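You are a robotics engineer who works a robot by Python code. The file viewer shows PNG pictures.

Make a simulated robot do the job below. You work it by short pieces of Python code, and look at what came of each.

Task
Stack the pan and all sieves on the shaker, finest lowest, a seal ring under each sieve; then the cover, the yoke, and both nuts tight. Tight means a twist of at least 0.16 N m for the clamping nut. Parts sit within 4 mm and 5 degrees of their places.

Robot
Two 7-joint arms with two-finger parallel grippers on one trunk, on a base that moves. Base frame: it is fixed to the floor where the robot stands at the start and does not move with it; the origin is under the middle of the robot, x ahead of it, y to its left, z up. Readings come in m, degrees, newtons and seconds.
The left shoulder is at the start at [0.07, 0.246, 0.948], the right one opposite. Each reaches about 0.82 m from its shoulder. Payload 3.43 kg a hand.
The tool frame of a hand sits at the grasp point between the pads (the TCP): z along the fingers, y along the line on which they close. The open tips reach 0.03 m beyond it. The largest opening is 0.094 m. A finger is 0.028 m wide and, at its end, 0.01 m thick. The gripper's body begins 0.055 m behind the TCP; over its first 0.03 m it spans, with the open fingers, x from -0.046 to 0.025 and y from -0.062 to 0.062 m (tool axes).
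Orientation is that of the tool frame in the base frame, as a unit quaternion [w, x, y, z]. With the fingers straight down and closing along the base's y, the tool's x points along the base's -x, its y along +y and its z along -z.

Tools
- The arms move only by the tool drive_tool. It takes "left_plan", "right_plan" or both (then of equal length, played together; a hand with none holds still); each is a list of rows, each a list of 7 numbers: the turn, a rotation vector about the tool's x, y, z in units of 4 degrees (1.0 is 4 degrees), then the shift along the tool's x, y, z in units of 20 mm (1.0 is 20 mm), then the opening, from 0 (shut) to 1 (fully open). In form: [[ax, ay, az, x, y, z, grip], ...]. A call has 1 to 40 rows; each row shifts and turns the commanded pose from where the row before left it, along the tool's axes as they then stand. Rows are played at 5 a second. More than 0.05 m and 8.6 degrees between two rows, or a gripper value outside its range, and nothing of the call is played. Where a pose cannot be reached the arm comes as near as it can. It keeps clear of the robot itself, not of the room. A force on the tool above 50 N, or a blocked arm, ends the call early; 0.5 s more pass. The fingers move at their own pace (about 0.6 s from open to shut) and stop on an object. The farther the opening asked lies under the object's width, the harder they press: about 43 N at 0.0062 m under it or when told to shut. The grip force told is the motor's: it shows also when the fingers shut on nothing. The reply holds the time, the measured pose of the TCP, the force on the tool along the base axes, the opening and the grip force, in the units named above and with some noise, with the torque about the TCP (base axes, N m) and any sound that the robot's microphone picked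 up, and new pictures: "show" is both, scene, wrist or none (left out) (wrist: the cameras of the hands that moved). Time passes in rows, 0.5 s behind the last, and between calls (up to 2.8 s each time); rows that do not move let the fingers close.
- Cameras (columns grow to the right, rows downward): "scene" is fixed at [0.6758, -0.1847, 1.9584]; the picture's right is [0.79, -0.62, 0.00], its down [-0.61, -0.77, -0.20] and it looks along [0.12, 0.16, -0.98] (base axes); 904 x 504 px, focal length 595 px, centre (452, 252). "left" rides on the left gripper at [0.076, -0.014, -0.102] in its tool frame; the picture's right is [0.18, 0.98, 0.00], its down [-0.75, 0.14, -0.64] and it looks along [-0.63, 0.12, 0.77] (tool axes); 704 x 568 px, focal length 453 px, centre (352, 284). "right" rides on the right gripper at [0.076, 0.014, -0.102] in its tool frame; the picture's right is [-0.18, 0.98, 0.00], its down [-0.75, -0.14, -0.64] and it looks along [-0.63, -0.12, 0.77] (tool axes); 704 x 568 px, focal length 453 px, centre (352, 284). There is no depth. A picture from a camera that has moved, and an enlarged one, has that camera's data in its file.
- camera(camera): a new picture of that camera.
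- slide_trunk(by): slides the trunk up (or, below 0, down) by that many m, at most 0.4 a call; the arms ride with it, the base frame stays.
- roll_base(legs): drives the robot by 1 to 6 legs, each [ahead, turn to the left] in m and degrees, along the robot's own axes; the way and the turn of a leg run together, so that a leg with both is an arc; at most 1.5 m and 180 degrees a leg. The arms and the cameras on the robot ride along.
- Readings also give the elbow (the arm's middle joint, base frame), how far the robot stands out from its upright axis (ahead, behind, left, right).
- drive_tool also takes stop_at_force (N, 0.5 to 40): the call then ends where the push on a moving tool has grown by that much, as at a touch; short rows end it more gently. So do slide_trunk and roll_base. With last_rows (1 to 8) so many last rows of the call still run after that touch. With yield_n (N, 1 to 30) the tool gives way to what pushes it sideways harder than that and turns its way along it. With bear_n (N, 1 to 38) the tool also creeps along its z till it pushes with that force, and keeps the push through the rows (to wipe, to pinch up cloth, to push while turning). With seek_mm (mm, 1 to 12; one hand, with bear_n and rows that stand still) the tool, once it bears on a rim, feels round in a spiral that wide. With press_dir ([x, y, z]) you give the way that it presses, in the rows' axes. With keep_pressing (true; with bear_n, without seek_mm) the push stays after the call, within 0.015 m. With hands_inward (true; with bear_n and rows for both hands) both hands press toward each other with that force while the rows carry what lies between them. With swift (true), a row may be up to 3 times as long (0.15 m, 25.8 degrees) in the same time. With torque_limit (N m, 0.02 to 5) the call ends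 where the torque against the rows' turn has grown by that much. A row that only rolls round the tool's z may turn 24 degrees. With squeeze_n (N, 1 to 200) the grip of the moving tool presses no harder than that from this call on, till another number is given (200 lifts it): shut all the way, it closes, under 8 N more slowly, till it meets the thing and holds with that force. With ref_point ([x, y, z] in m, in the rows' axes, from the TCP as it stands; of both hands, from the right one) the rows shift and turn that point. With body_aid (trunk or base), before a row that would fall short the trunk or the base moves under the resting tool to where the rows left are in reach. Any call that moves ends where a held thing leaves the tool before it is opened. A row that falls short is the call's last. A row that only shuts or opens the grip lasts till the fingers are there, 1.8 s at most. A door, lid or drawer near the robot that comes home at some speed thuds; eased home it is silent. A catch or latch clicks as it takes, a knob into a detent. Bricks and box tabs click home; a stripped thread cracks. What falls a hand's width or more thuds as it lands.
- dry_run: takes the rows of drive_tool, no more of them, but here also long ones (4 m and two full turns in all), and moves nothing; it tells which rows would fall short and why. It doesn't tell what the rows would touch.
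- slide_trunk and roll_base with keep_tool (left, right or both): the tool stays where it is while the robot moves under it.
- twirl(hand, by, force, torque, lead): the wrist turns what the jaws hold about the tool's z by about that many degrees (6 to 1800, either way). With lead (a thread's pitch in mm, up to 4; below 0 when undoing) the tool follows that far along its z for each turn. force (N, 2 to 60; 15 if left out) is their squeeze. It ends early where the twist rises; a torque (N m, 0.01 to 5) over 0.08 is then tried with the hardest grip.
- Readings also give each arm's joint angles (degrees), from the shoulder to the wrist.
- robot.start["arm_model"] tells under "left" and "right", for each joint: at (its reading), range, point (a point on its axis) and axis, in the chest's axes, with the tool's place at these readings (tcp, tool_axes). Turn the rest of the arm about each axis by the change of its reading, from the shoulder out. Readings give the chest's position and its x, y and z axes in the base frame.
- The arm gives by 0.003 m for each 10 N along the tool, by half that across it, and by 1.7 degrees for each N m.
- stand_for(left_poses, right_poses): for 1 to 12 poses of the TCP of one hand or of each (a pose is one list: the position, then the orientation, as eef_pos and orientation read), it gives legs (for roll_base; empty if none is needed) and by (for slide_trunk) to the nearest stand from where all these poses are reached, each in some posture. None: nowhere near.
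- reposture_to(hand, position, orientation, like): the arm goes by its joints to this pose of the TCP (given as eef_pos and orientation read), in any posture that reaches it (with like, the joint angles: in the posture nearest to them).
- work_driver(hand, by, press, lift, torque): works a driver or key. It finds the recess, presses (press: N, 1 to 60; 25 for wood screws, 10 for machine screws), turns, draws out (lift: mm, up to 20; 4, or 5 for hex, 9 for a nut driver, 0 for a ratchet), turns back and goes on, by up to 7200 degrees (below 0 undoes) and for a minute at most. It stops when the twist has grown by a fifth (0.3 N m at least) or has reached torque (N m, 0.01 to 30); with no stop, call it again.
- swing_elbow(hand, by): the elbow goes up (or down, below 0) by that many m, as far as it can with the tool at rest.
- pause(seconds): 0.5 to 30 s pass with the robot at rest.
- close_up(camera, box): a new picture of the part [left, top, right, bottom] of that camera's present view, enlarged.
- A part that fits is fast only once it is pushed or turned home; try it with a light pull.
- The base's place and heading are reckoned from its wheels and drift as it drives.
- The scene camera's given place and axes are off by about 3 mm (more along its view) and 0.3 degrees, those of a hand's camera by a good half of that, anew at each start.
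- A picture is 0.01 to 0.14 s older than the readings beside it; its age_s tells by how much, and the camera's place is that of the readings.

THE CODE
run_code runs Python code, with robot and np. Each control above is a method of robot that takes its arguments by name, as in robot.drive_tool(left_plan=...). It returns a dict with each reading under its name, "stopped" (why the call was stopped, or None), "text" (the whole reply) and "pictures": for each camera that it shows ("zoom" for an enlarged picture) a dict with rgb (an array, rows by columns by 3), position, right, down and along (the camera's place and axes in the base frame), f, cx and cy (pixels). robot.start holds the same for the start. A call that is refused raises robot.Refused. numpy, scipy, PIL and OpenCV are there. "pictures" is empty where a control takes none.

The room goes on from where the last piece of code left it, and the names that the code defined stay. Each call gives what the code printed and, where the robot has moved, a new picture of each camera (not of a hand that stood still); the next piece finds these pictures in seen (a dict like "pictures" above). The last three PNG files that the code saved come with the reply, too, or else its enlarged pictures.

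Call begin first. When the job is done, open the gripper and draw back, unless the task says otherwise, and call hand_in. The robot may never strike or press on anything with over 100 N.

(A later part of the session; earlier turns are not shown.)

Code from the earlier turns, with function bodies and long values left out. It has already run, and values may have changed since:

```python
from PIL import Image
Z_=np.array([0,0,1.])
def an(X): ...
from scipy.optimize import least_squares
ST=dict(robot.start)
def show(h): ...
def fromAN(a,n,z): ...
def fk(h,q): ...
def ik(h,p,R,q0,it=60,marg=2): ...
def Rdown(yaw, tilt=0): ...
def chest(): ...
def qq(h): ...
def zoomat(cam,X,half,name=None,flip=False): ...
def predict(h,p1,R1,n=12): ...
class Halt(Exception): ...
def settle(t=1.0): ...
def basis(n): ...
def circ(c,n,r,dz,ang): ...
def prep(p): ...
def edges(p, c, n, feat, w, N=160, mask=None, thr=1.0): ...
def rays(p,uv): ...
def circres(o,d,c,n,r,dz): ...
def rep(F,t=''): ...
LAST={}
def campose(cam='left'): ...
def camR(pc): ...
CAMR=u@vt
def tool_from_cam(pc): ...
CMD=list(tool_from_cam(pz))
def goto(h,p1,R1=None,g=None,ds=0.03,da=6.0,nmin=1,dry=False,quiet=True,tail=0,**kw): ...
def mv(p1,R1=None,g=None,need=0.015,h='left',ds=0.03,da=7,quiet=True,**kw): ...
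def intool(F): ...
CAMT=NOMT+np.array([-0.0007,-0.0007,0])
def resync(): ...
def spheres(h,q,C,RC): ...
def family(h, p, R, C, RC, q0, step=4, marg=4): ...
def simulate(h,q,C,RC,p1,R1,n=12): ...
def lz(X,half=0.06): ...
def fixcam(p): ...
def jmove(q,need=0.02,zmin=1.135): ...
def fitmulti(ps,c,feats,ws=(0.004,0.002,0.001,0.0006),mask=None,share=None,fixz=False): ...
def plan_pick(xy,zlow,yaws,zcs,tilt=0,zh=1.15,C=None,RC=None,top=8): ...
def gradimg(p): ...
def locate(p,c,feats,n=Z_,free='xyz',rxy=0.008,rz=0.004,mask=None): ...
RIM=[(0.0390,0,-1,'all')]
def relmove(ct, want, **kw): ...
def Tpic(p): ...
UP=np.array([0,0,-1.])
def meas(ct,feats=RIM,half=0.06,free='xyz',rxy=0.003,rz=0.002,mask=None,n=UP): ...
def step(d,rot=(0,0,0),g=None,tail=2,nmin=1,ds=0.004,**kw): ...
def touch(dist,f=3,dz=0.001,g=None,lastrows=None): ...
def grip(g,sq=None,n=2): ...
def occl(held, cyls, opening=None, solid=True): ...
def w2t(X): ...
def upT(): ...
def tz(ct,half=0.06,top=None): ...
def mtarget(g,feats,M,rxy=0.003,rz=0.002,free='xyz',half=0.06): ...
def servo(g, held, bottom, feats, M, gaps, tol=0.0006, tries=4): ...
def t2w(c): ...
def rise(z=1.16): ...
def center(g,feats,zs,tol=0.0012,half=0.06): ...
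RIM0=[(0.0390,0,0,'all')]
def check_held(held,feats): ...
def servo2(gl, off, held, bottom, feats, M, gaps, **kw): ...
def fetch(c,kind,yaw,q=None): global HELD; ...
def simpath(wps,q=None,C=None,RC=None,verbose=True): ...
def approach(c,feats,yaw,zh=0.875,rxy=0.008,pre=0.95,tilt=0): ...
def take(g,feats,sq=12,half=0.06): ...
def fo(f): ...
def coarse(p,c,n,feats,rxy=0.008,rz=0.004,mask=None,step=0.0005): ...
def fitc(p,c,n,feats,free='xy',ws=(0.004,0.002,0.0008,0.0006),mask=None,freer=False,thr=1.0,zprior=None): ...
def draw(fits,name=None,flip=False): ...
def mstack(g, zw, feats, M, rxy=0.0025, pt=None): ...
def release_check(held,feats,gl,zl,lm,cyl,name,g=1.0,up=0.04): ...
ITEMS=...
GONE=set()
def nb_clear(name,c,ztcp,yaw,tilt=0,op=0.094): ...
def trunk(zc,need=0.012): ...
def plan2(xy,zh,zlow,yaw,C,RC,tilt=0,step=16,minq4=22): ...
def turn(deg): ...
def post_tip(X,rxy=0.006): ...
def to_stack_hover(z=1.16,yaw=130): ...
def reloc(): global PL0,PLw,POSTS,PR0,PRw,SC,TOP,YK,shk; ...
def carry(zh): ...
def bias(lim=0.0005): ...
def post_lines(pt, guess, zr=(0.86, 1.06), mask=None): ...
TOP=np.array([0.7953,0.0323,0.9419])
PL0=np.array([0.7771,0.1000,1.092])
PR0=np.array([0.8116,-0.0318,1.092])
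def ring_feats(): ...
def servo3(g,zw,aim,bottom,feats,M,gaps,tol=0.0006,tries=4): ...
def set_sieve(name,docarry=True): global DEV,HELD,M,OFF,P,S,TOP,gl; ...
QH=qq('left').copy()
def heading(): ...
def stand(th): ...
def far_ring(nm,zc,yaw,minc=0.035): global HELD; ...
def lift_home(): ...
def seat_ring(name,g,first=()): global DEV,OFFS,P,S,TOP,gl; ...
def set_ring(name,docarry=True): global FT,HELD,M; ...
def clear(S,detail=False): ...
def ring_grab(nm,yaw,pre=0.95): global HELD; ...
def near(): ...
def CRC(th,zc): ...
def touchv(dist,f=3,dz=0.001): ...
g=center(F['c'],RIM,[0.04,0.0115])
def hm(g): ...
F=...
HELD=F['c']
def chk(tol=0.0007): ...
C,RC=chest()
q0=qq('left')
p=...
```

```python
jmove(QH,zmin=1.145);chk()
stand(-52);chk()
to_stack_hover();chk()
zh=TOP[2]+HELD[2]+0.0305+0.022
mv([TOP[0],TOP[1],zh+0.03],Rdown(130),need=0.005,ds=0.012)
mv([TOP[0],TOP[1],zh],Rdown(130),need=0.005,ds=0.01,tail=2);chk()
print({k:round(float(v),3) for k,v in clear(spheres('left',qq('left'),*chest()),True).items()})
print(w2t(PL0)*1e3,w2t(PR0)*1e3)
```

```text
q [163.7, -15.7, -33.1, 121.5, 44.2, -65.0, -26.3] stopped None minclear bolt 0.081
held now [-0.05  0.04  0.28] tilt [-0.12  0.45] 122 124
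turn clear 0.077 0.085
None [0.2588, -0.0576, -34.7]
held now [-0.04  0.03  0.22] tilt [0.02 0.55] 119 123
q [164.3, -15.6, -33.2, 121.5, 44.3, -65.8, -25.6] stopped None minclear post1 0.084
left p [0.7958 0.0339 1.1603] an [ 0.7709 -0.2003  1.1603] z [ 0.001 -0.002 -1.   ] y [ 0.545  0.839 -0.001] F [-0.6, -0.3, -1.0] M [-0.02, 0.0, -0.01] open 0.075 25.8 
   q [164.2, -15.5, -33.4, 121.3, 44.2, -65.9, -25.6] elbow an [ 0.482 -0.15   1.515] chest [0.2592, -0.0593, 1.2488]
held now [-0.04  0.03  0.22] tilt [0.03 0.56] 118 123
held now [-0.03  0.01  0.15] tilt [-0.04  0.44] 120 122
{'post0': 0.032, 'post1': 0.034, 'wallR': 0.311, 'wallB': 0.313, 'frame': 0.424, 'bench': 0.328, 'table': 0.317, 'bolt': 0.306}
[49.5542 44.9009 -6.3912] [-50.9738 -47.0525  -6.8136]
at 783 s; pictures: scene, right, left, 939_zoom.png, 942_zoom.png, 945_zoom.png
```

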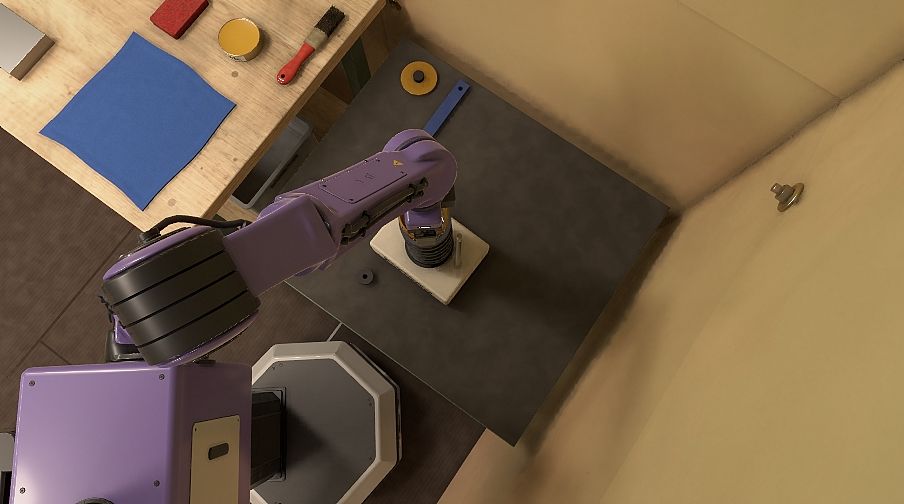

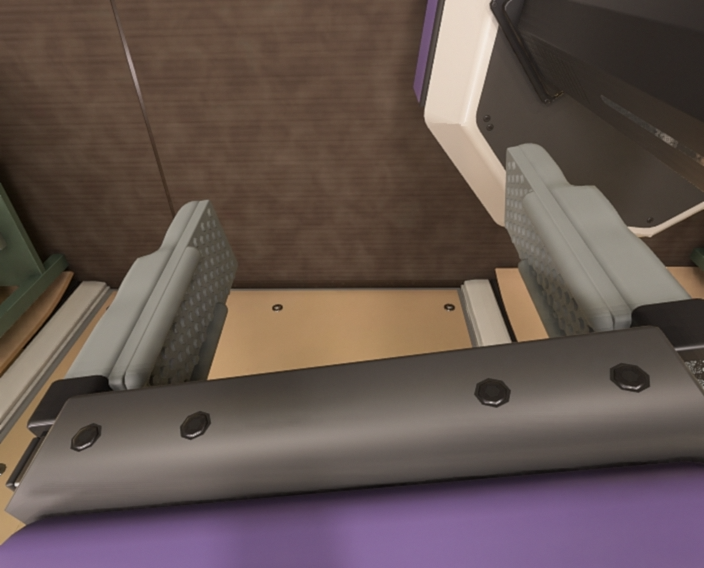

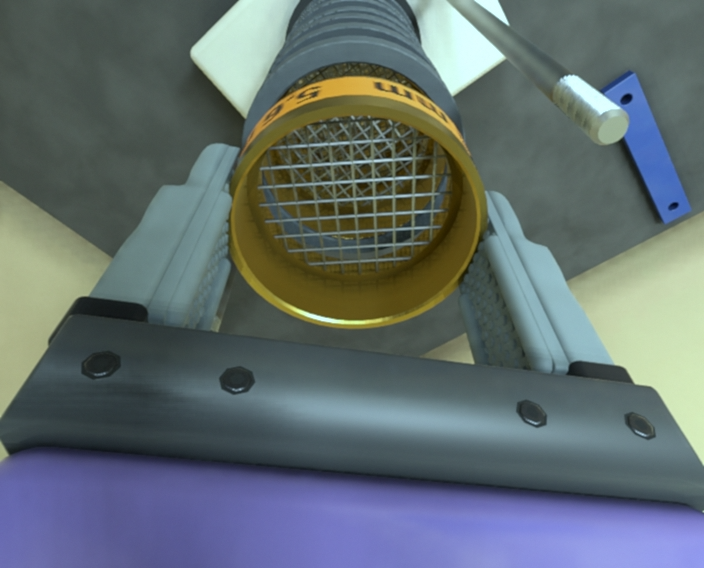

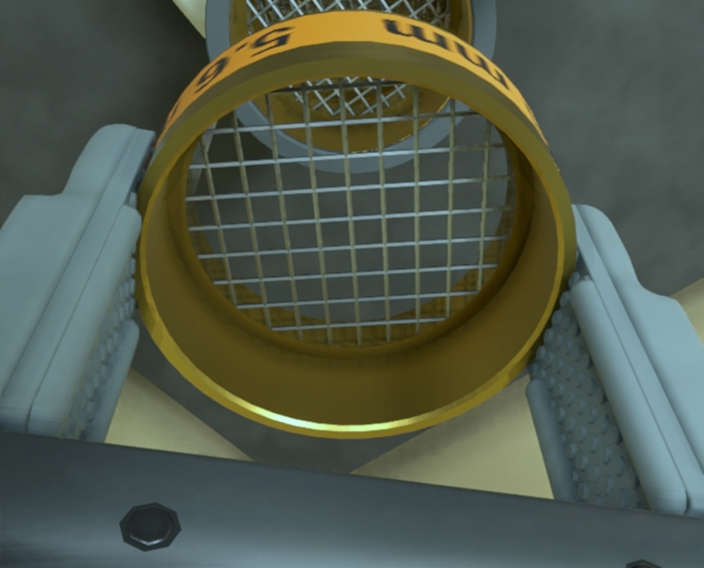

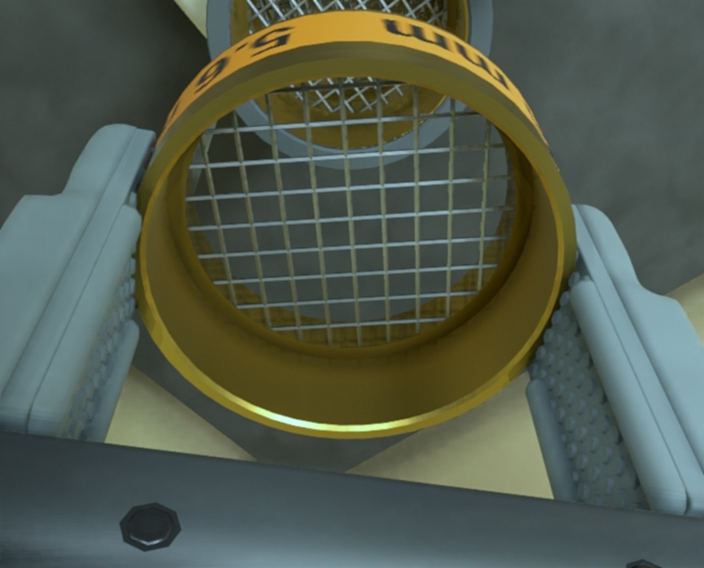

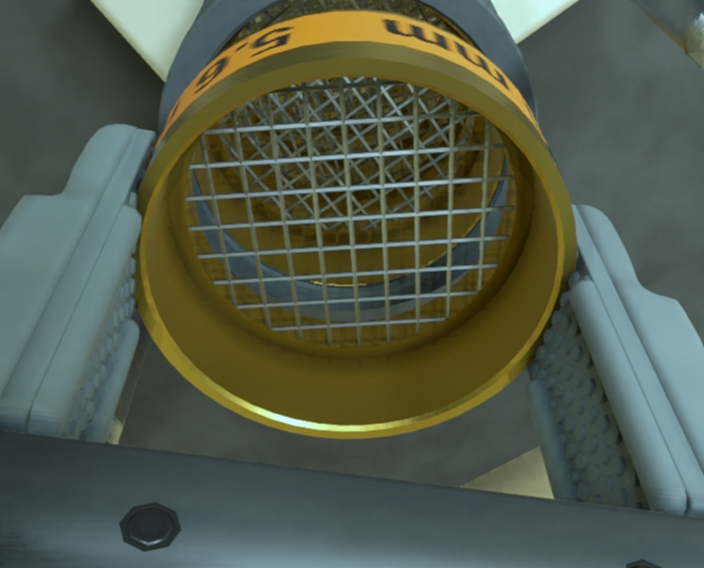

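```python
set_sieve('orange',docarry=False)
```

```text
held now [-0.0405  0.026   0.1431] [-0.0516  0.4619] 120 121
[-0.3354  0.1461 63.6676] [ 0.4163 -0.8611 64.394 ] 89 94
gap 10.9 off [0.72 0.35] 94 98 0.055 [0.2, -0.2, -1.4]
gap 0.8 off [-0.43 -0.17] 87 88 0.020 [-0.2, 0.2, -0.7]
True [0.2, 0.2, 1.1] 0.007299999999999862
held now [ 0.02 -0.01 -0.02] tilt [-0.06  0.46] 120 121
sieve rel. ring [ -0.5282  -0.1087 -23.9142] 85
open 0.0891 gf 0.0 F [-0.1, -0.4, 0.5] None
orange top [0.7925 0.0351 1.0455] tilt [-0.02  0.15] 157 157 landmark 78 79 diff [ -0.37  -0.21 -24.23]
DEV [ 0.1197 -0.6425]
at 791 s; pictures: scene, left, b.png, a.png
```

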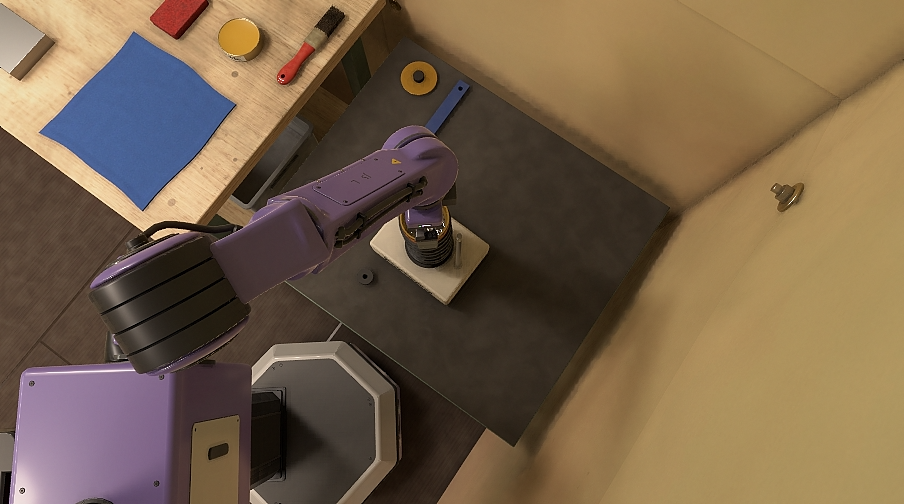

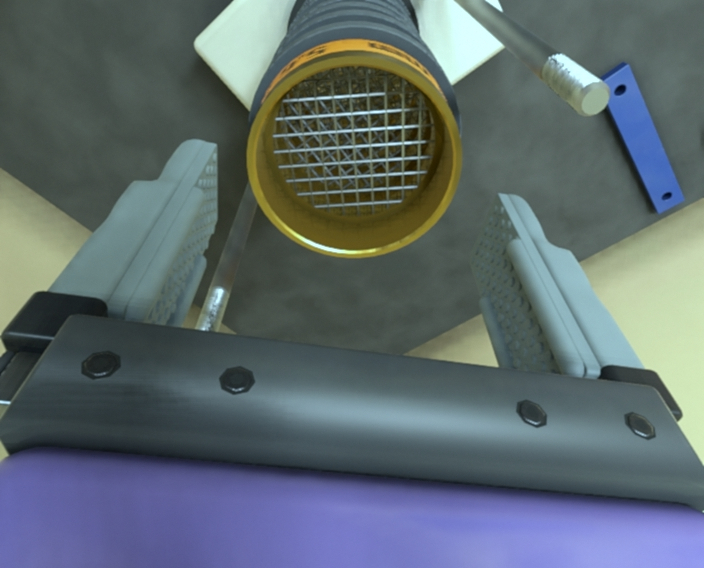

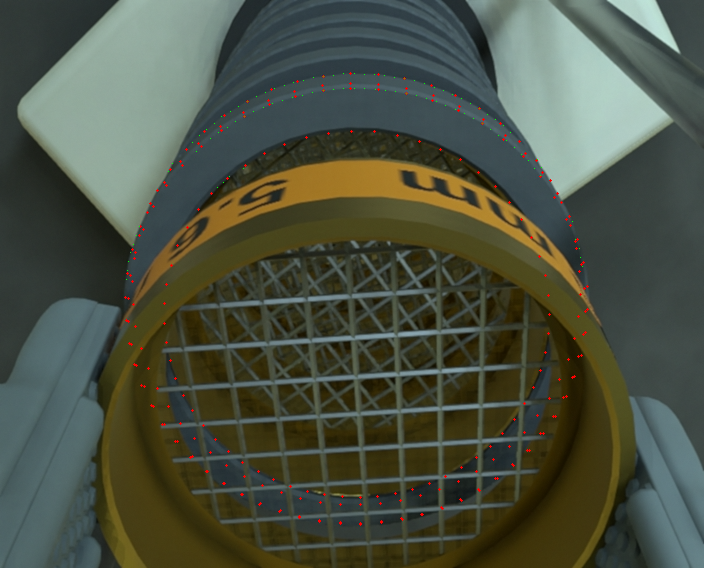

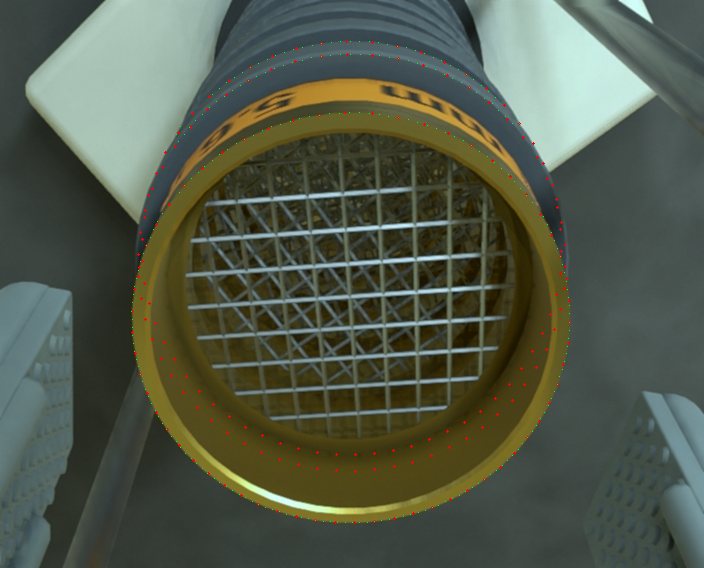

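```python
rise();show('left')
CV=ITEMS['cover'][0].copy();print(an(CV))
for zc in (1.12,1.17):
  C,RC=CRC(-52,zc)
  for yaw in (150,180,210):
    o=plan2(CV[:2],1.162-(1.25-zc),0.815,yaw,C,RC)
    for m,q,q1 in o[:2]:
        C2,RC2=chest();q0=qq('left')
        zs=[(C2+RC2@fk('left',q0+(q-q0)*s)[0])[2] for s in np.linspace(0,1,15)]
        d=clear(spheres('left',q1,C,RC),True)
        print(zc,yaw,'%.3f'%m,min(d,key=d.get),q.round(0),q1.round(0),'zmin %.3f'%min(zs))
```

```text
left p [0.7937 0.0349 1.1599] an [ 0.7692 -0.1987  1.1599] z [-0.001  0.002 -1.   ] y [0.546 0.838 0.001] F [0.7, -0.4, 0.7] M [0.0, -0.03, -0.03] open 0.0891 0.1 
   q [164.4, -15.4, -32.9, 121.7, 43.5, -65.4, -25.2] elbow an [ 0.479 -0.151  1.514] chest [0.2588, -0.0596, 1.249]
[1.0615 0.0368 0.79  ]
1.12 150 0.026 wallB [ 151.   68.    8.   40.  -25. -111.   15.] [107.  70.  20.  38. -18. -77.  -4.] zmin 1.160
1.12 150 0.026 wallB [ 149.   72.   20.   40.  -32. -115.   19.] [105.  72.  25.  38. -22. -78.  -3.] zmin 1.160
1.12 180 0.025 wallB [ 151.   68.    8.   40.  -25. -111.   45.] [107.  70.  20.  38. -18. -77.  26.] zmin 1.160
1.12 180 0.025 wallB [ 149.   72.   20.   40.  -32. -115.   49.] [106.  72.  25.  38. -22. -78.  27.] zmin 1.160
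1.12 210 0.026 wallB [ 151.   68.    8.   40.  -25. -111.   75.] [107.  70.  20.  38. -18. -77.  56.] zmin 1.160
1.12 210 0.026 wallB [ 149.   72.   20.   40.  -32. -115.   79.] [106.  72.  25.  38. -22. -78.  57.] zmin 1.160
1.17 150 0.026 wallB [ 151.   68.    8.   40.  -25. -111.   15.] [ 85.  65.  28.  27.  -5. -75. -11.] zmin 1.160
1.17 150 0.026 wallB [ 149.   72.   20.   40.  -32. -115.   19.] [ 84.  66.  32.  27.  -8. -75. -10.] zmin 1.160
1.17 180 0.025 wallB [ 151.   68.    8.   40.  -25. -111.   45.] [ 85.  65.  28.  27.  -5. -75.  19.] zmin 1.160
1.17 180 0.025 wallB [ 149.   72.   20.   40.  -32. -115.   49.] [ 84.  66.  32.  27.  -8. -75.  20.] zmin 1.160
1.17 210 0.026 wallB [ 151.   68.    8.   40.  -25. -111.   75.] [ 85.  65.  28.  27.  -5. -75.  49.] zmin 1.160
1.17 210 0.026 wallB [ 149.   72.   20.   40.  -32. -115.   79.] [ 84.  66.  32.  27.  -8. -75.  50.] zmin 1.160
at 792 s; pictures: scene, left
```

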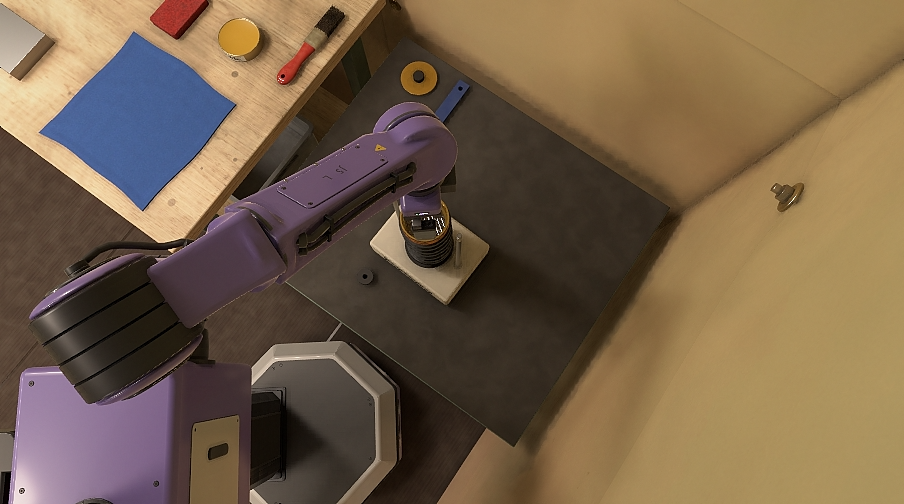

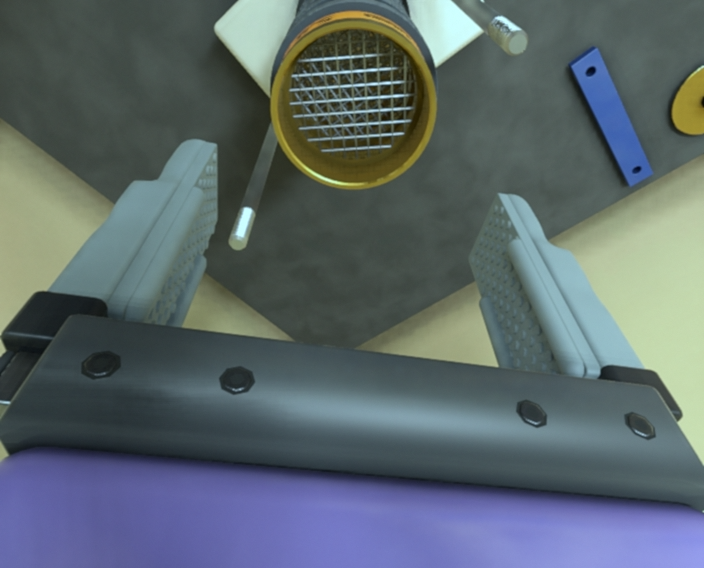

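```python
C,RC=chest();ph=fromAN(1.0,0.02,1.162)
q,ok=ik('left',RC.T@(ph-C),RC.T@Rdown(180),[155,55,8,58,-25,-100,45],marg=5);print(ok,q.round(0))
QCV=q.copy()
jmove(q,zmin=1.145);mv(ph,Rdown(180),g=0.62);show('left')
trunk(1.13);show('left')
mv(fromAN(1.03,0.03,0.93),Rdown(180),need=0.02,ds=0.02,tail=2);show('left')
PC1=zoomat('left',CV,0.06,'a.png')
```

```text
True [164.  41. -43.  70.   7. -83.  27.]
q [162.5, 39.7, -43.9, 70.0, 9.5, -82.4, 25.2] stopped None minclear wallB 0.086
left p [0.95   0.313  1.1645] an [1.     0.0216 1.1645] z [ 0.006  0.003 -1.   ] y [-0.295  0.956  0.001] F [0.4, -0.1, -0.1] M [0.0, 0.02, 0.0] open 0.0579 0.1 
   q [162.6, 39.5, -44.2, 70.2, 9.5, -82.1, 25.3] elbow an [0.675 0.025 1.442] chest [0.2588, -0.0596, 1.2486]
left p [0.9487 0.3133 1.0448] an [0.9988 0.0222 1.0448] z [ 0.006  0.003 -1.   ] y [-0.295  0.956  0.001] F [-0.1, -0.8, -0.1] M [-0.01, -0.03, -0.03] open 0.0579 0.0 
   q [161.9, 38.9, -44.7, 70.1, 10.7, -82.1, 24.6] elbow an [0.68  0.019 1.325] chest [0.2584, -0.0589, 1.1302]
left p [0.9765 0.3285 0.9291] an [1.0299 0.0286 0.9291] z [-0.004  0.001 -1.   ] y [-0.297  0.955  0.003] F [-0.4, -0.2, 0.1] M [0.02, 0.0, -0.02] open 0.0579 0.1 
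   q [143.7, 49.2, -37.6, 61.4, 11.7, -71.8, 17.5] elbow an [0.723 0.01  1.256] chest [0.2588, -0.0599, 1.1293]
at 800 s; pictures: scene, right, left, a.png
```

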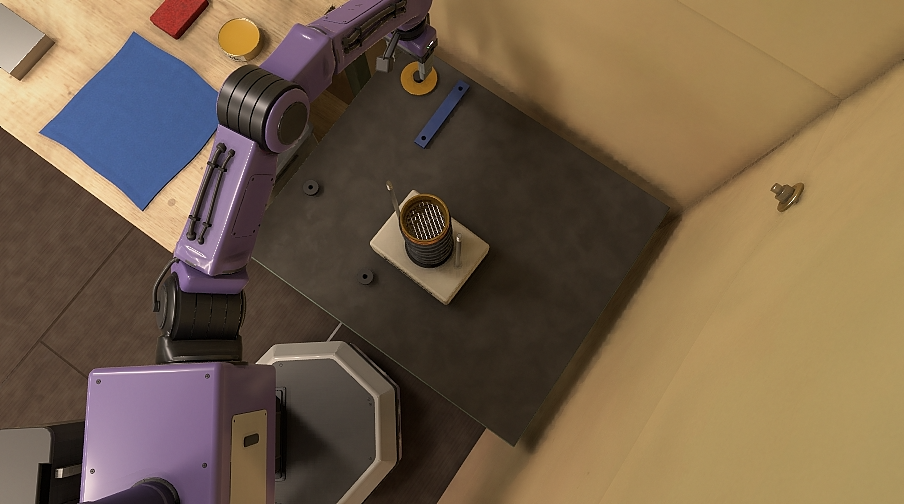

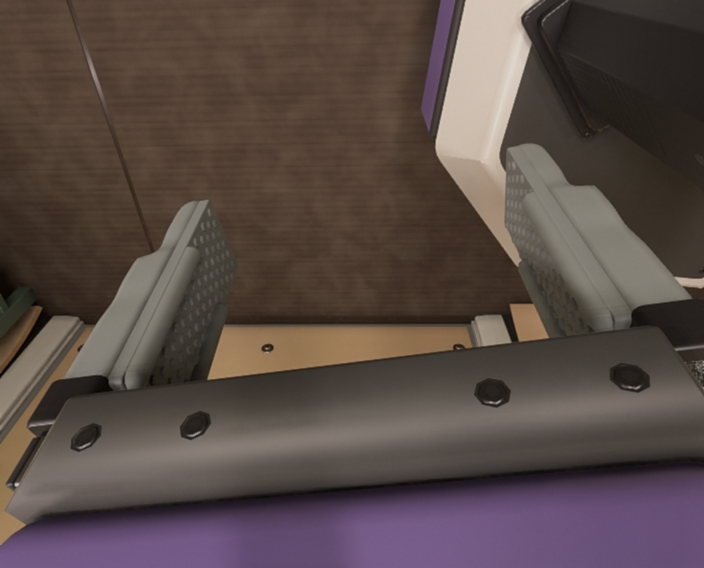

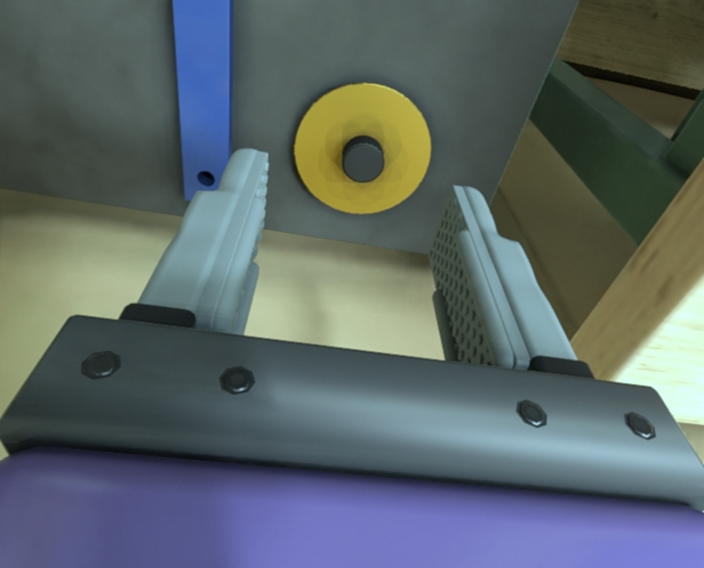

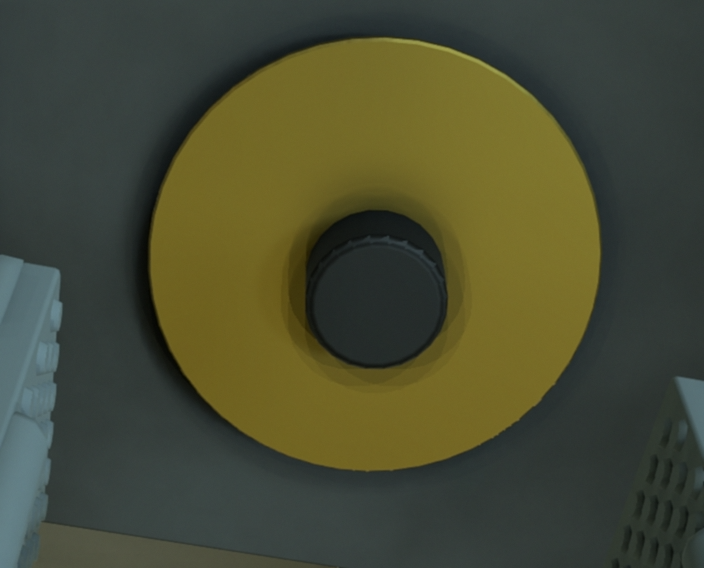

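```python
g=w2t(CV);F1=locate(tz(g,0.06),g,[(0.039,0,-1,'all')],n=upT(),free='xyz',rxy=0.006,rz=0.004);c=t2w(F1['c']);print(c,an(c),F1['inl'],F1['tot']);W1=LAST['w']
mv([c[0],c[1],0.86],Rdown(180),need=0.018,ds=0.012,tail=2);show('left')
g=w2t(c);F2=locate(tz(g,0.055),g,[(0.039,0,-1,'all')],n=upT(),free='xyz',rxy=0.004,rz=0.003,mask=occl(np.zeros(3),[]));c=t2w(F2['c']);print(c,F2['c']*1e3,F2['inl'],F2['tot']);draw(F2,'a.png')
pk=tz(F2['c']+[0,0,-0.007],0.022);Image.fromarray(pk['rgb']).save('b.png')
```

```text
[1.0034 0.3491 0.7844] [1.0616 0.0405 0.7844] 156 160
left p [1.0031 0.3495 0.8588] an [1.0615 0.041  0.8588] z [-0.004  0.001 -1.   ] y [-0.297  0.955  0.003] F [-0.2, -0.2, -0.4] M [-0.04, -0.01, -0.02] open 0.0579 0.1 
   q [118.4, 57.9, -19.5, 41.7, 15.1, -74.4, 15.7] elbow an [0.753 0.007 1.172] chest [0.2588, -0.0599, 1.1293]
[1.0027 0.3505 0.7836] [-0.9615  0.936  74.256 ] 137 143
at 802 s; pictures: scene, left, a.png, b.png
```

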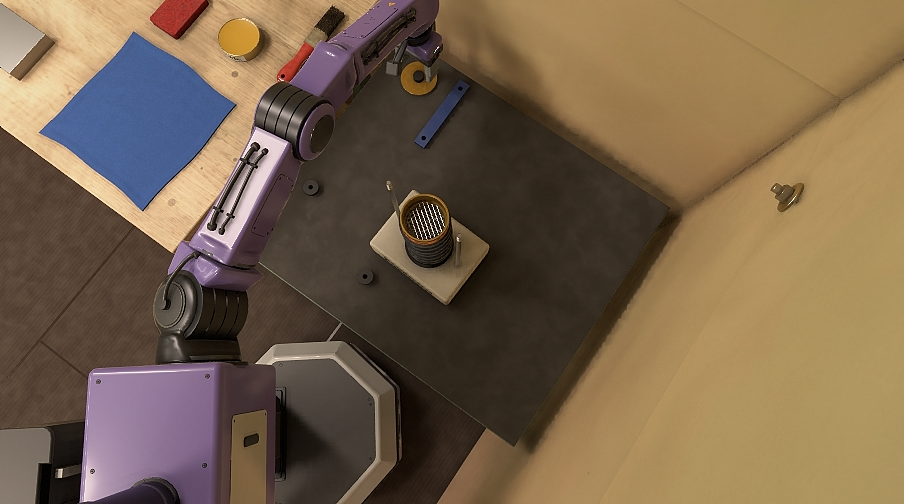

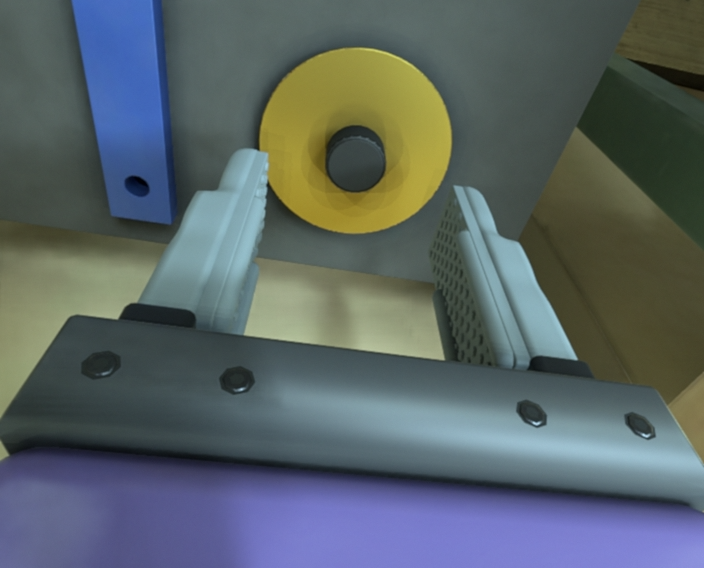

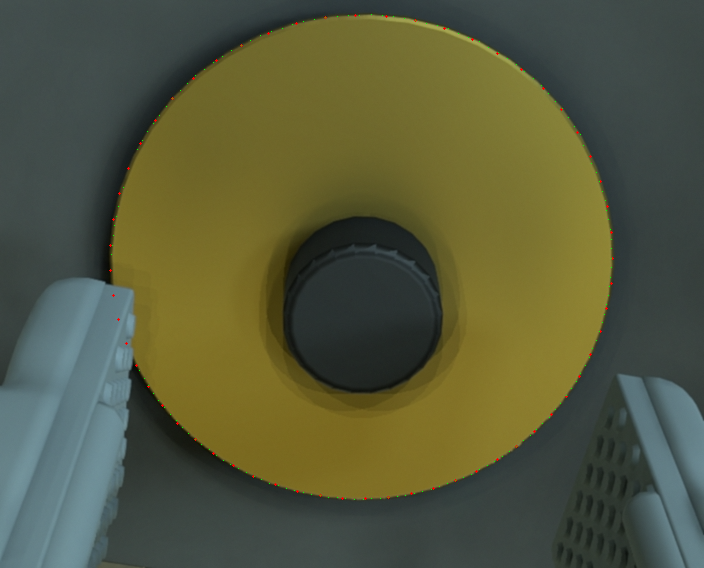

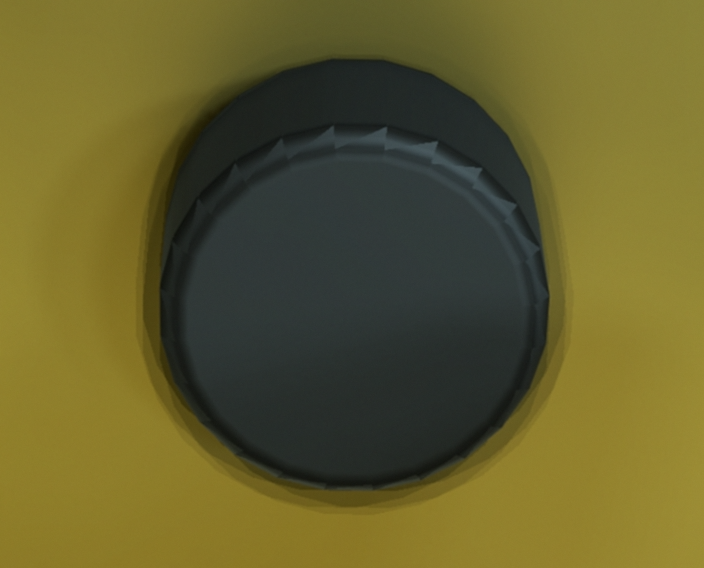

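```python
W2=LAST['w']
def wfit(F,W):  # rays in world
    R2=camR(W)@CAMR.T;o=np.array(W['position']);return o,[rays(F['p'],e)@R2.T for e in F['E']]
o1,D1=wfit(F1,W1);o2,D2=wfit(F2,W2)
def res(x): return np.concatenate([circres(o1,D1[0],x[:3],Z_,x[3],0),circres(o2,D2[0],x[:3],Z_,x[3],0)])*1e3
s=least_squares(res,[*c,0.039],x_scale=1e-3,loss='soft_l1',f_scale=0.2);print(s.x,np.median(np.abs(s.fun)))
for r in (0.039,0.038,0.0375):
    cc=CAMT+(F2['c']-CAMT)*r/0.039
    best=None
    Eb=edges(pk,cc,upT(),(0.0115*r/0.039,0,1,'near'),0.002);Et=edges(pk,cc,upT(),(0.0115*r/0.039,0.014,1,'far'),0.003)
    def res2(x): return np.concatenate([circres(CAMT,rays(pk,Eb),cc+[x[2],x[3],0],upT(),x[0],0),circres(CAMT,rays(pk,Et),cc+[x[2],x[3],0],upT(),x[0],x[1]),[x[2],x[3]]])*1e3
    s=least_squares(res2,[0.0115,0.014,0,0],x_scale=1e-3,loss='soft_l1',f_scale=0.2);print(r,t2w(cc),s.x*1e3,np.median(np.abs(s.fun)),len(Eb),len(Et))
```

```text
[1.0049 0.35   0.7808 0.0397] 0.6028205592642361
0.039 [1.0027 0.3505 0.7836] [12.534   8.5403 -0.9146 -0.0033] 0.09458264094842558 68 84
0.038 [1.001  0.3495 0.7882] [12.2489  8.1528 -0.93    0.0008] 0.08544662050211788 68 84
0.0375 [1.0001 0.3491 0.7904] [12.1176  7.9394 -0.9533 -0.004 ] 0.0884776991997441 68 84
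at 802 s; pictures: none, as the robot has not moved
```

```python
def rayT(p,u,v): return rays(p,np.array([[u,v]],float))[0]
for r in (0.039,0.038):
    cc=CAMT+(F2['c']-CAMT)*r/0.039
    d=rayT(pk,357,59);Pb=CAMT+d*(cc[2]-CAMT[2])/d[2];d=rayT(pk,357,125);Pt=CAMT+d*(Pb[0]-CAMT[0])/d[0]
    d=rayT(pk,352,490);Pf=CAMT+d*(Pt[2]-CAMT[2])/d[2];print(r,Pb*1e3,Pt*1e3,Pf*1e3,cc*1e3)
grip(0.1,10,n=3)
step([F2['c'][0],F2['c'][1],0.012],ds=0.005)
r=touch(0.03,2.5);print(bool(r['stopped']),r['left_contact_force'],r['left_eef_pos']);print(settle(0.6)['left_eef_pos'],ST['left_mean force'])
step([0,0,-0.012],ds=0.004);grip(0.55,n=3);show('left')
```

```text
0.039 [10.4583 -0.91   74.256 ] [10.4583 -0.9837 63.7749] [-13.2181   3.2706  63.7749] [-0.9615  0.936  74.256 ]
0.038 [12.1209 -1.2635 69.7366] [12.1209 -1.3354 59.5243] [-10.9484   2.8098  59.5243] [ 0.9939  0.5351 69.7366]
open 0.0099 gf 0.0 F [-1.3, 0.2, -0.2] None
True [0.8, -0.1, 0.5] [1.0034, 0.3504, 0.8288]
[1.0034, 0.3504, 0.8288] [-0.05, 0.3, 0.74]
open 0.052 gf 0.1 F [0.9, 0.2, 0.4] None
left p [1.0047 0.3499 0.8396] an [1.0631 0.0409 0.8396] z [-0.004 -0.001 -1.   ] y [-0.297  0.955  0.001] F [0.9, 0.2, 0.4] M [0.02, -0.01, 0.0] open 0.052 0.1 
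   q [111.7, 58.6, -15.1, 38.3, 16.7, -74.4, 15.0] elbow an [0.753 0.005 1.155] chest [0.2588, -0.0599, 1.1293]
at 816 s; pictures: scene, left
```

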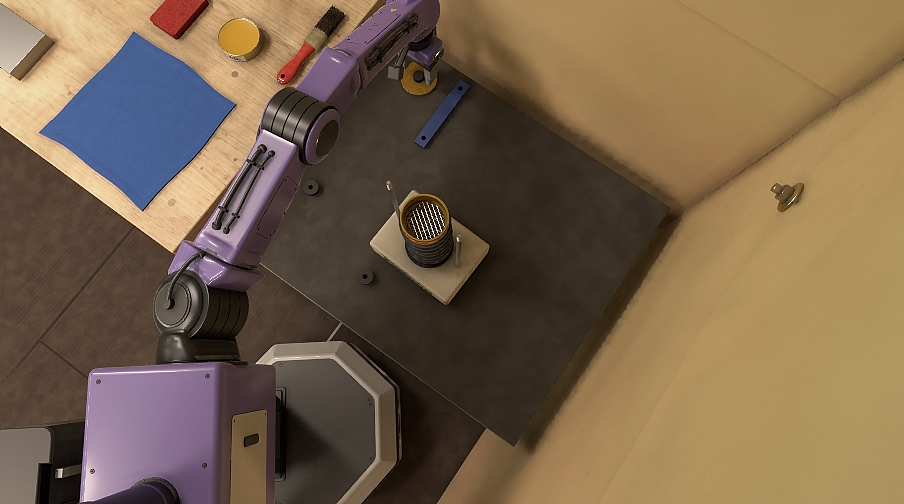

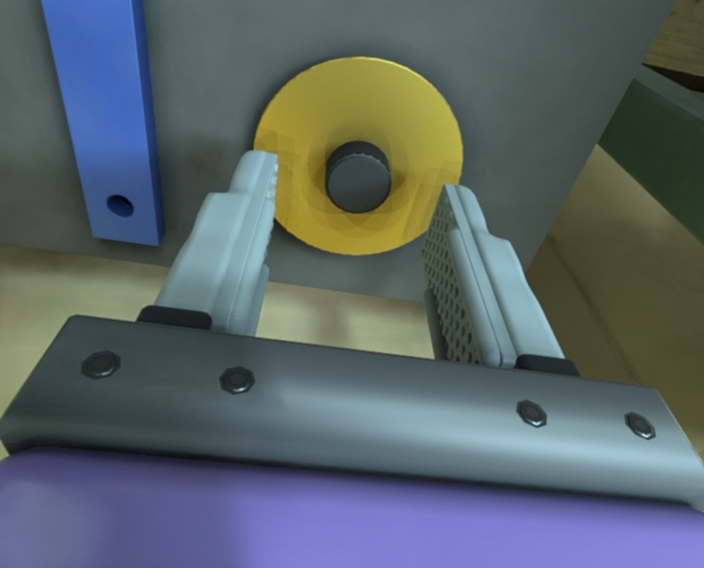

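```python
CR=0.0386;CF=[(CR,0,-1,'all')];CF0=[(CR,0,0,'all')]
def kn(g,pt=None):
    if pt is None: pt=tz(g,0.055)
    return locate(pt,g,CF,n=upT(),free='xyz',rxy=0.003,rz=0.002,mask=occl(np.zeros(3),[]))
F=kn(w2t([1.0027,0.3505,0.786]));g=F['c'];print(g*1e3,t2w(g),F['inl'],F['tot'])
d=g-np.array([0,0.0004,0.036]);step(d,ds=0.005,g=0.5);F=kn(g-d);g=F['c'];print(g*1e3,t2w(g),F['inl'],F['tot'])
if np.hypot(g[0],g[1]-0.0004)>0.001:
    d=(g-np.array([0,0.0004,g[2]]))*0.85;step(d);F=kn(g-d);g=F['c'];print(g*1e3,t2w(g),F['inl'],F['tot'])
z0=ST['left_eef_pos'][2];r=touch(0.012,2.5);print(bool(r['stopped']),r['left_contact_force'],r['left_eef_pos'])
F=kn(g-[0,0,z0-r['left_eef_pos'][2]]);g=F['c'];print(g*1e3,t2w(g),F['inl'],F['tot']);draw(F,'a.png')
```

```text
[ 1.4219  1.2677 53.7325] [1.0031 0.35   0.7862] 97 109
[ 1.0031 -0.2468 35.8413] [1.0014 0.3493 0.7858] 89 95
[-0.7634  0.0106 36.2645] [1.0021 0.3503 0.786 ] 89 93
True [0.4, 0.2, 0.2] [1.0018, 0.3511, 0.8172]
[-1.3233 -0.4741 30.7989] [1.0026 0.3503 0.7858] 90 92
at 821 s; pictures: scene, left, a.png
```

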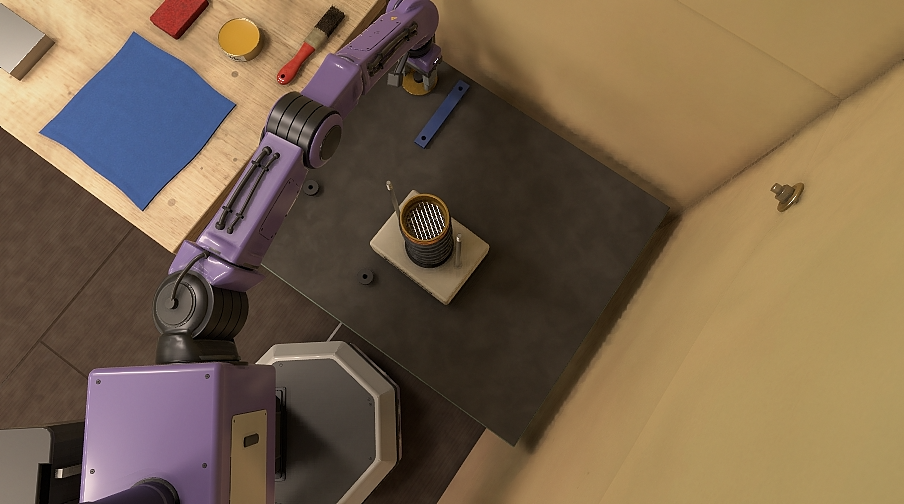

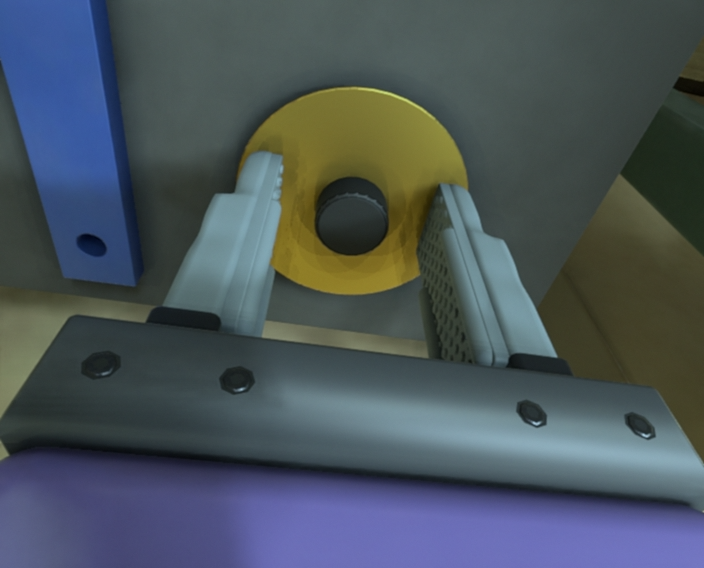

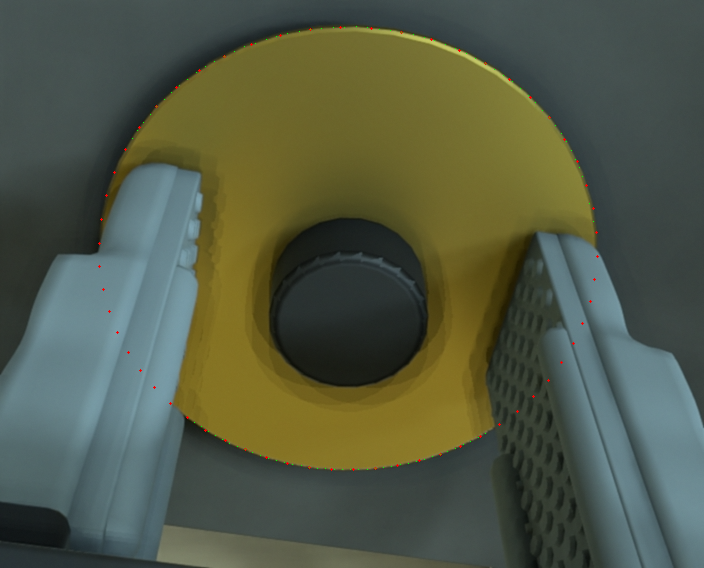

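```python
CMD[1]=Rdown(180);d=np.array([g[0]*0.7,(g[1]-0.0004)*0.7,-0.0012]);step(d);F=kn(g-d);g=F['c'];print(g*1e3)
grip(0.33,n=2);grip(0,30,n=5)
def hc(g):
    pt=tz(g,0.055);F=fitc(pt,g,UP,CF0,free='xyzt',ws=(0.0012,0.0006,0.0005),mask=occl(np.zeros(3),[]));print('held',(F['c']*1e3).round(2),'tilt',np.degrees(F['n'][:2]).round(2),F['inl'],F['tot'],ST['left_opening'],ST['left_gripper_force']);return F
F=hc(g)
mv(CMD[0]+[0,0,0.012],ds=0.004,tail=4,need=0.01);print('weight',ST['left_mean force']);F=hc(F['c'])
settle(3);F=hc(F['c'])
step([0,0,-0.012],ds=0.012,tail=0);step([0,0,0.012],ds=0.012,tail=0);step([0.012,0,0],ds=0.012,tail=0);step([-0.012,0,0],ds=0.012,tail=1)
F=hc(F['c']);draw(F,'a.png');HELD=F['c'];GONE.add('cover')
```

```text
[ 0.126   1.0775 32.1635]
open 0.0308 gf 0.0 F [-0.4, 0.6, 0.0] None
open 0.0229 gf 25.4 F [0.2, -0.5, 0.2] None
held [ 0.37  0.31 33.13] tilt [ 1.12 -0.08] 100 100 0.0229 25.4
weight [0.19, 0.46, -0.48]
held [ 0.44  0.25 32.94] tilt [ 0.98 -0.15] 100 100 0.0229 25.7
held [ 0.44  0.26 32.92] tilt [ 0.97 -0.11] 100 100 0.0229 25.8
held [ 0.44  0.26 32.93] tilt [ 0.98 -0.09] 100 100 0.0229 25.3
at 834 s; pictures: scene, left, a.png
```

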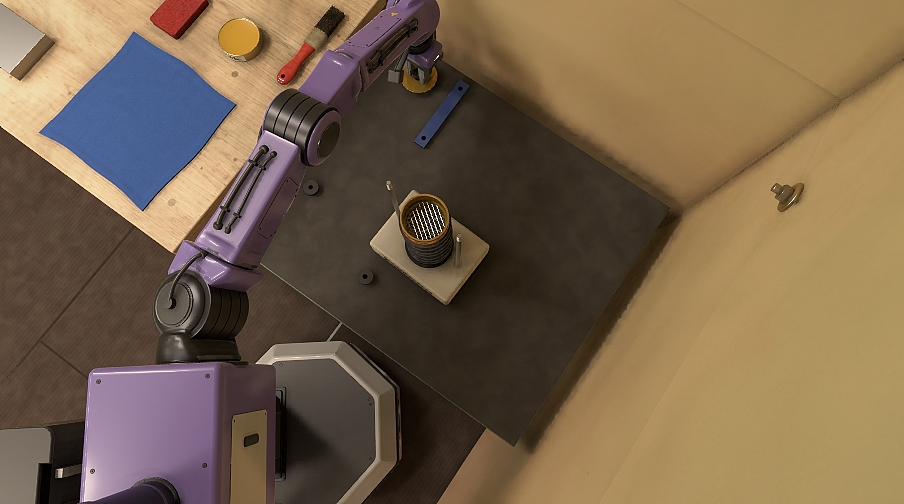

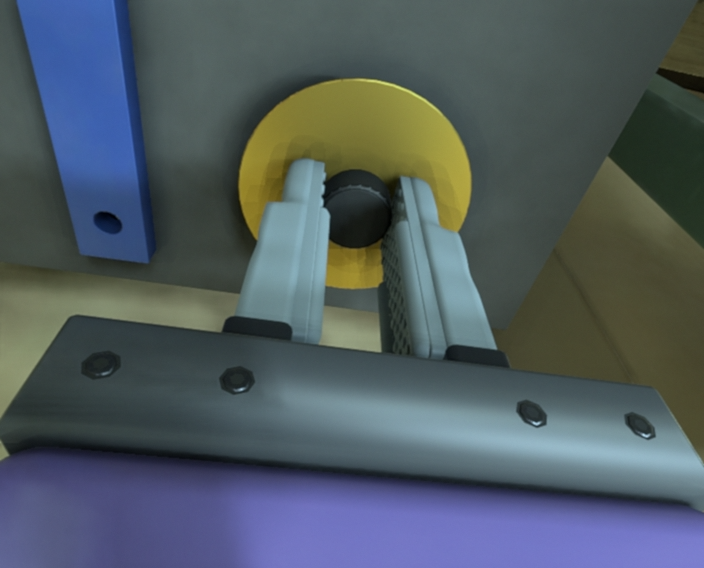

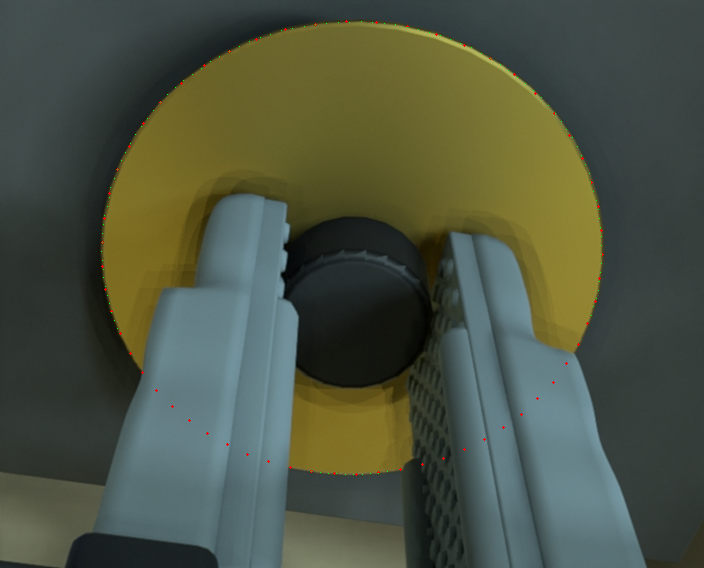

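```python
pt=tz(HELD,0.055)
for t in (0.001,0.002,0.003,0.004):
    ft=[(0.039,0,0,'far'),(0.039,-t,0,'near')]
    F=fitc(pt,HELD,UP,ft,free='xyzt',ws=(0.0012,0.0006,0.0005),mask=occl(np.zeros(3),[]));print(t,(F['c']*1e3).round(2),np.degrees(F['n'][:2]).round(2),F['inl'],F['tot'],'%.3f'%F['med'])
print(np.degrees(upT()[:2]))
pe=tz(HELD+[0.036,0.005,0],0.02);Image.fromarray(pe['rgb']).save('a.png')
def chk(tol=0.0007):
    F=check_held(HELD,CF0)
    if np.linalg.norm(F['c']-HELD)>tol or F['inl']<0.8*F['tot']: draw(F,'a.png');raise Halt('creeping')
mv(fromAN(1.045,0.035,0.88),ds=0.01,need=0.015);chk()
mv(fromAN(1.0,0.02,1.043),Rdown(180),ds=0.014,need=0.015);chk()
trunk(1.25);show('left')
C,RC=chest();q0=qq('left')
for s in np.linspace(0,1,9):
    p,R,_,_=fk('left',q0+(QH-q0)*s);p=C+RC@p;R=RC@R
    print(an(p).round(3),'tilt %.1f'%np.degrees(np.arccos(-R[2,2])),'dist to posts %.3f %.3f'%(np.linalg.norm((p-PL0)[:2]),np.linalg.norm((p-PR0)[:2])))
```

```text
0.001 [-0.54  0.44 34.37] [ 0.64 -0.22] 92 93 0.050
0.002 [-0.71  0.47 34.29] [ 0.23 -0.13] 89 92 0.047
0.003 [-0.88  0.5  34.19] [-0.2 -0. ] 87 90 0.060
0.004 [-0.93  0.52 34.26] [-0.18 -0.02] 66 69 0.066
[0.0961 0.1304]
held now [ 0.07  0.01 -0.13] tilt [0.58 0.07] 101 101
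held now [ 0.22  0.05 -0.49] tilt [ 0.3  -0.01] 100 100
left p [0.9522 0.309  1.1615] an [1.0009 0.0171 1.1615] z [-0.002  0.002 -1.   ] y [-0.297  0.955  0.002] F [0.7, 0.1, -0.8] M [0.01, 0.02, 0.01] open 0.0229 25.3 
   q [157.2, 36.1, -47.1, 69.7, 17.7, -81.4, 20.9] elbow an [0.679 0.001 1.442] chest [0.259, -0.0586, 1.2485]
[1.002 0.018 1.161] tilt 0.3 dist to posts 0.274 0.370
[ 0.985 -0.031  1.175] tilt 1.9 dist to posts 0.235 0.322
[ 0.962 -0.075  1.185] tilt 3.4 dist to posts 0.198 0.274
[ 0.934 -0.114  1.19 ] tilt 4.3 dist to posts 0.163 0.227
[ 0.903 -0.146  1.192] tilt 4.5 dist to posts 0.132 0.183
[ 0.87  -0.171  1.188] tilt 4.2 dist to posts 0.106 0.141
[ 0.836 -0.189  1.181] tilt 3.3 dist to posts 0.086 0.105
[ 0.803 -0.199  1.171] tilt 1.9 dist to posts 0.074 0.078
[ 0.771 -0.201  1.157] tilt 0.1 dist to posts 0.070 0.067
at 841 s; pictures: scene, right, left, a.png
```

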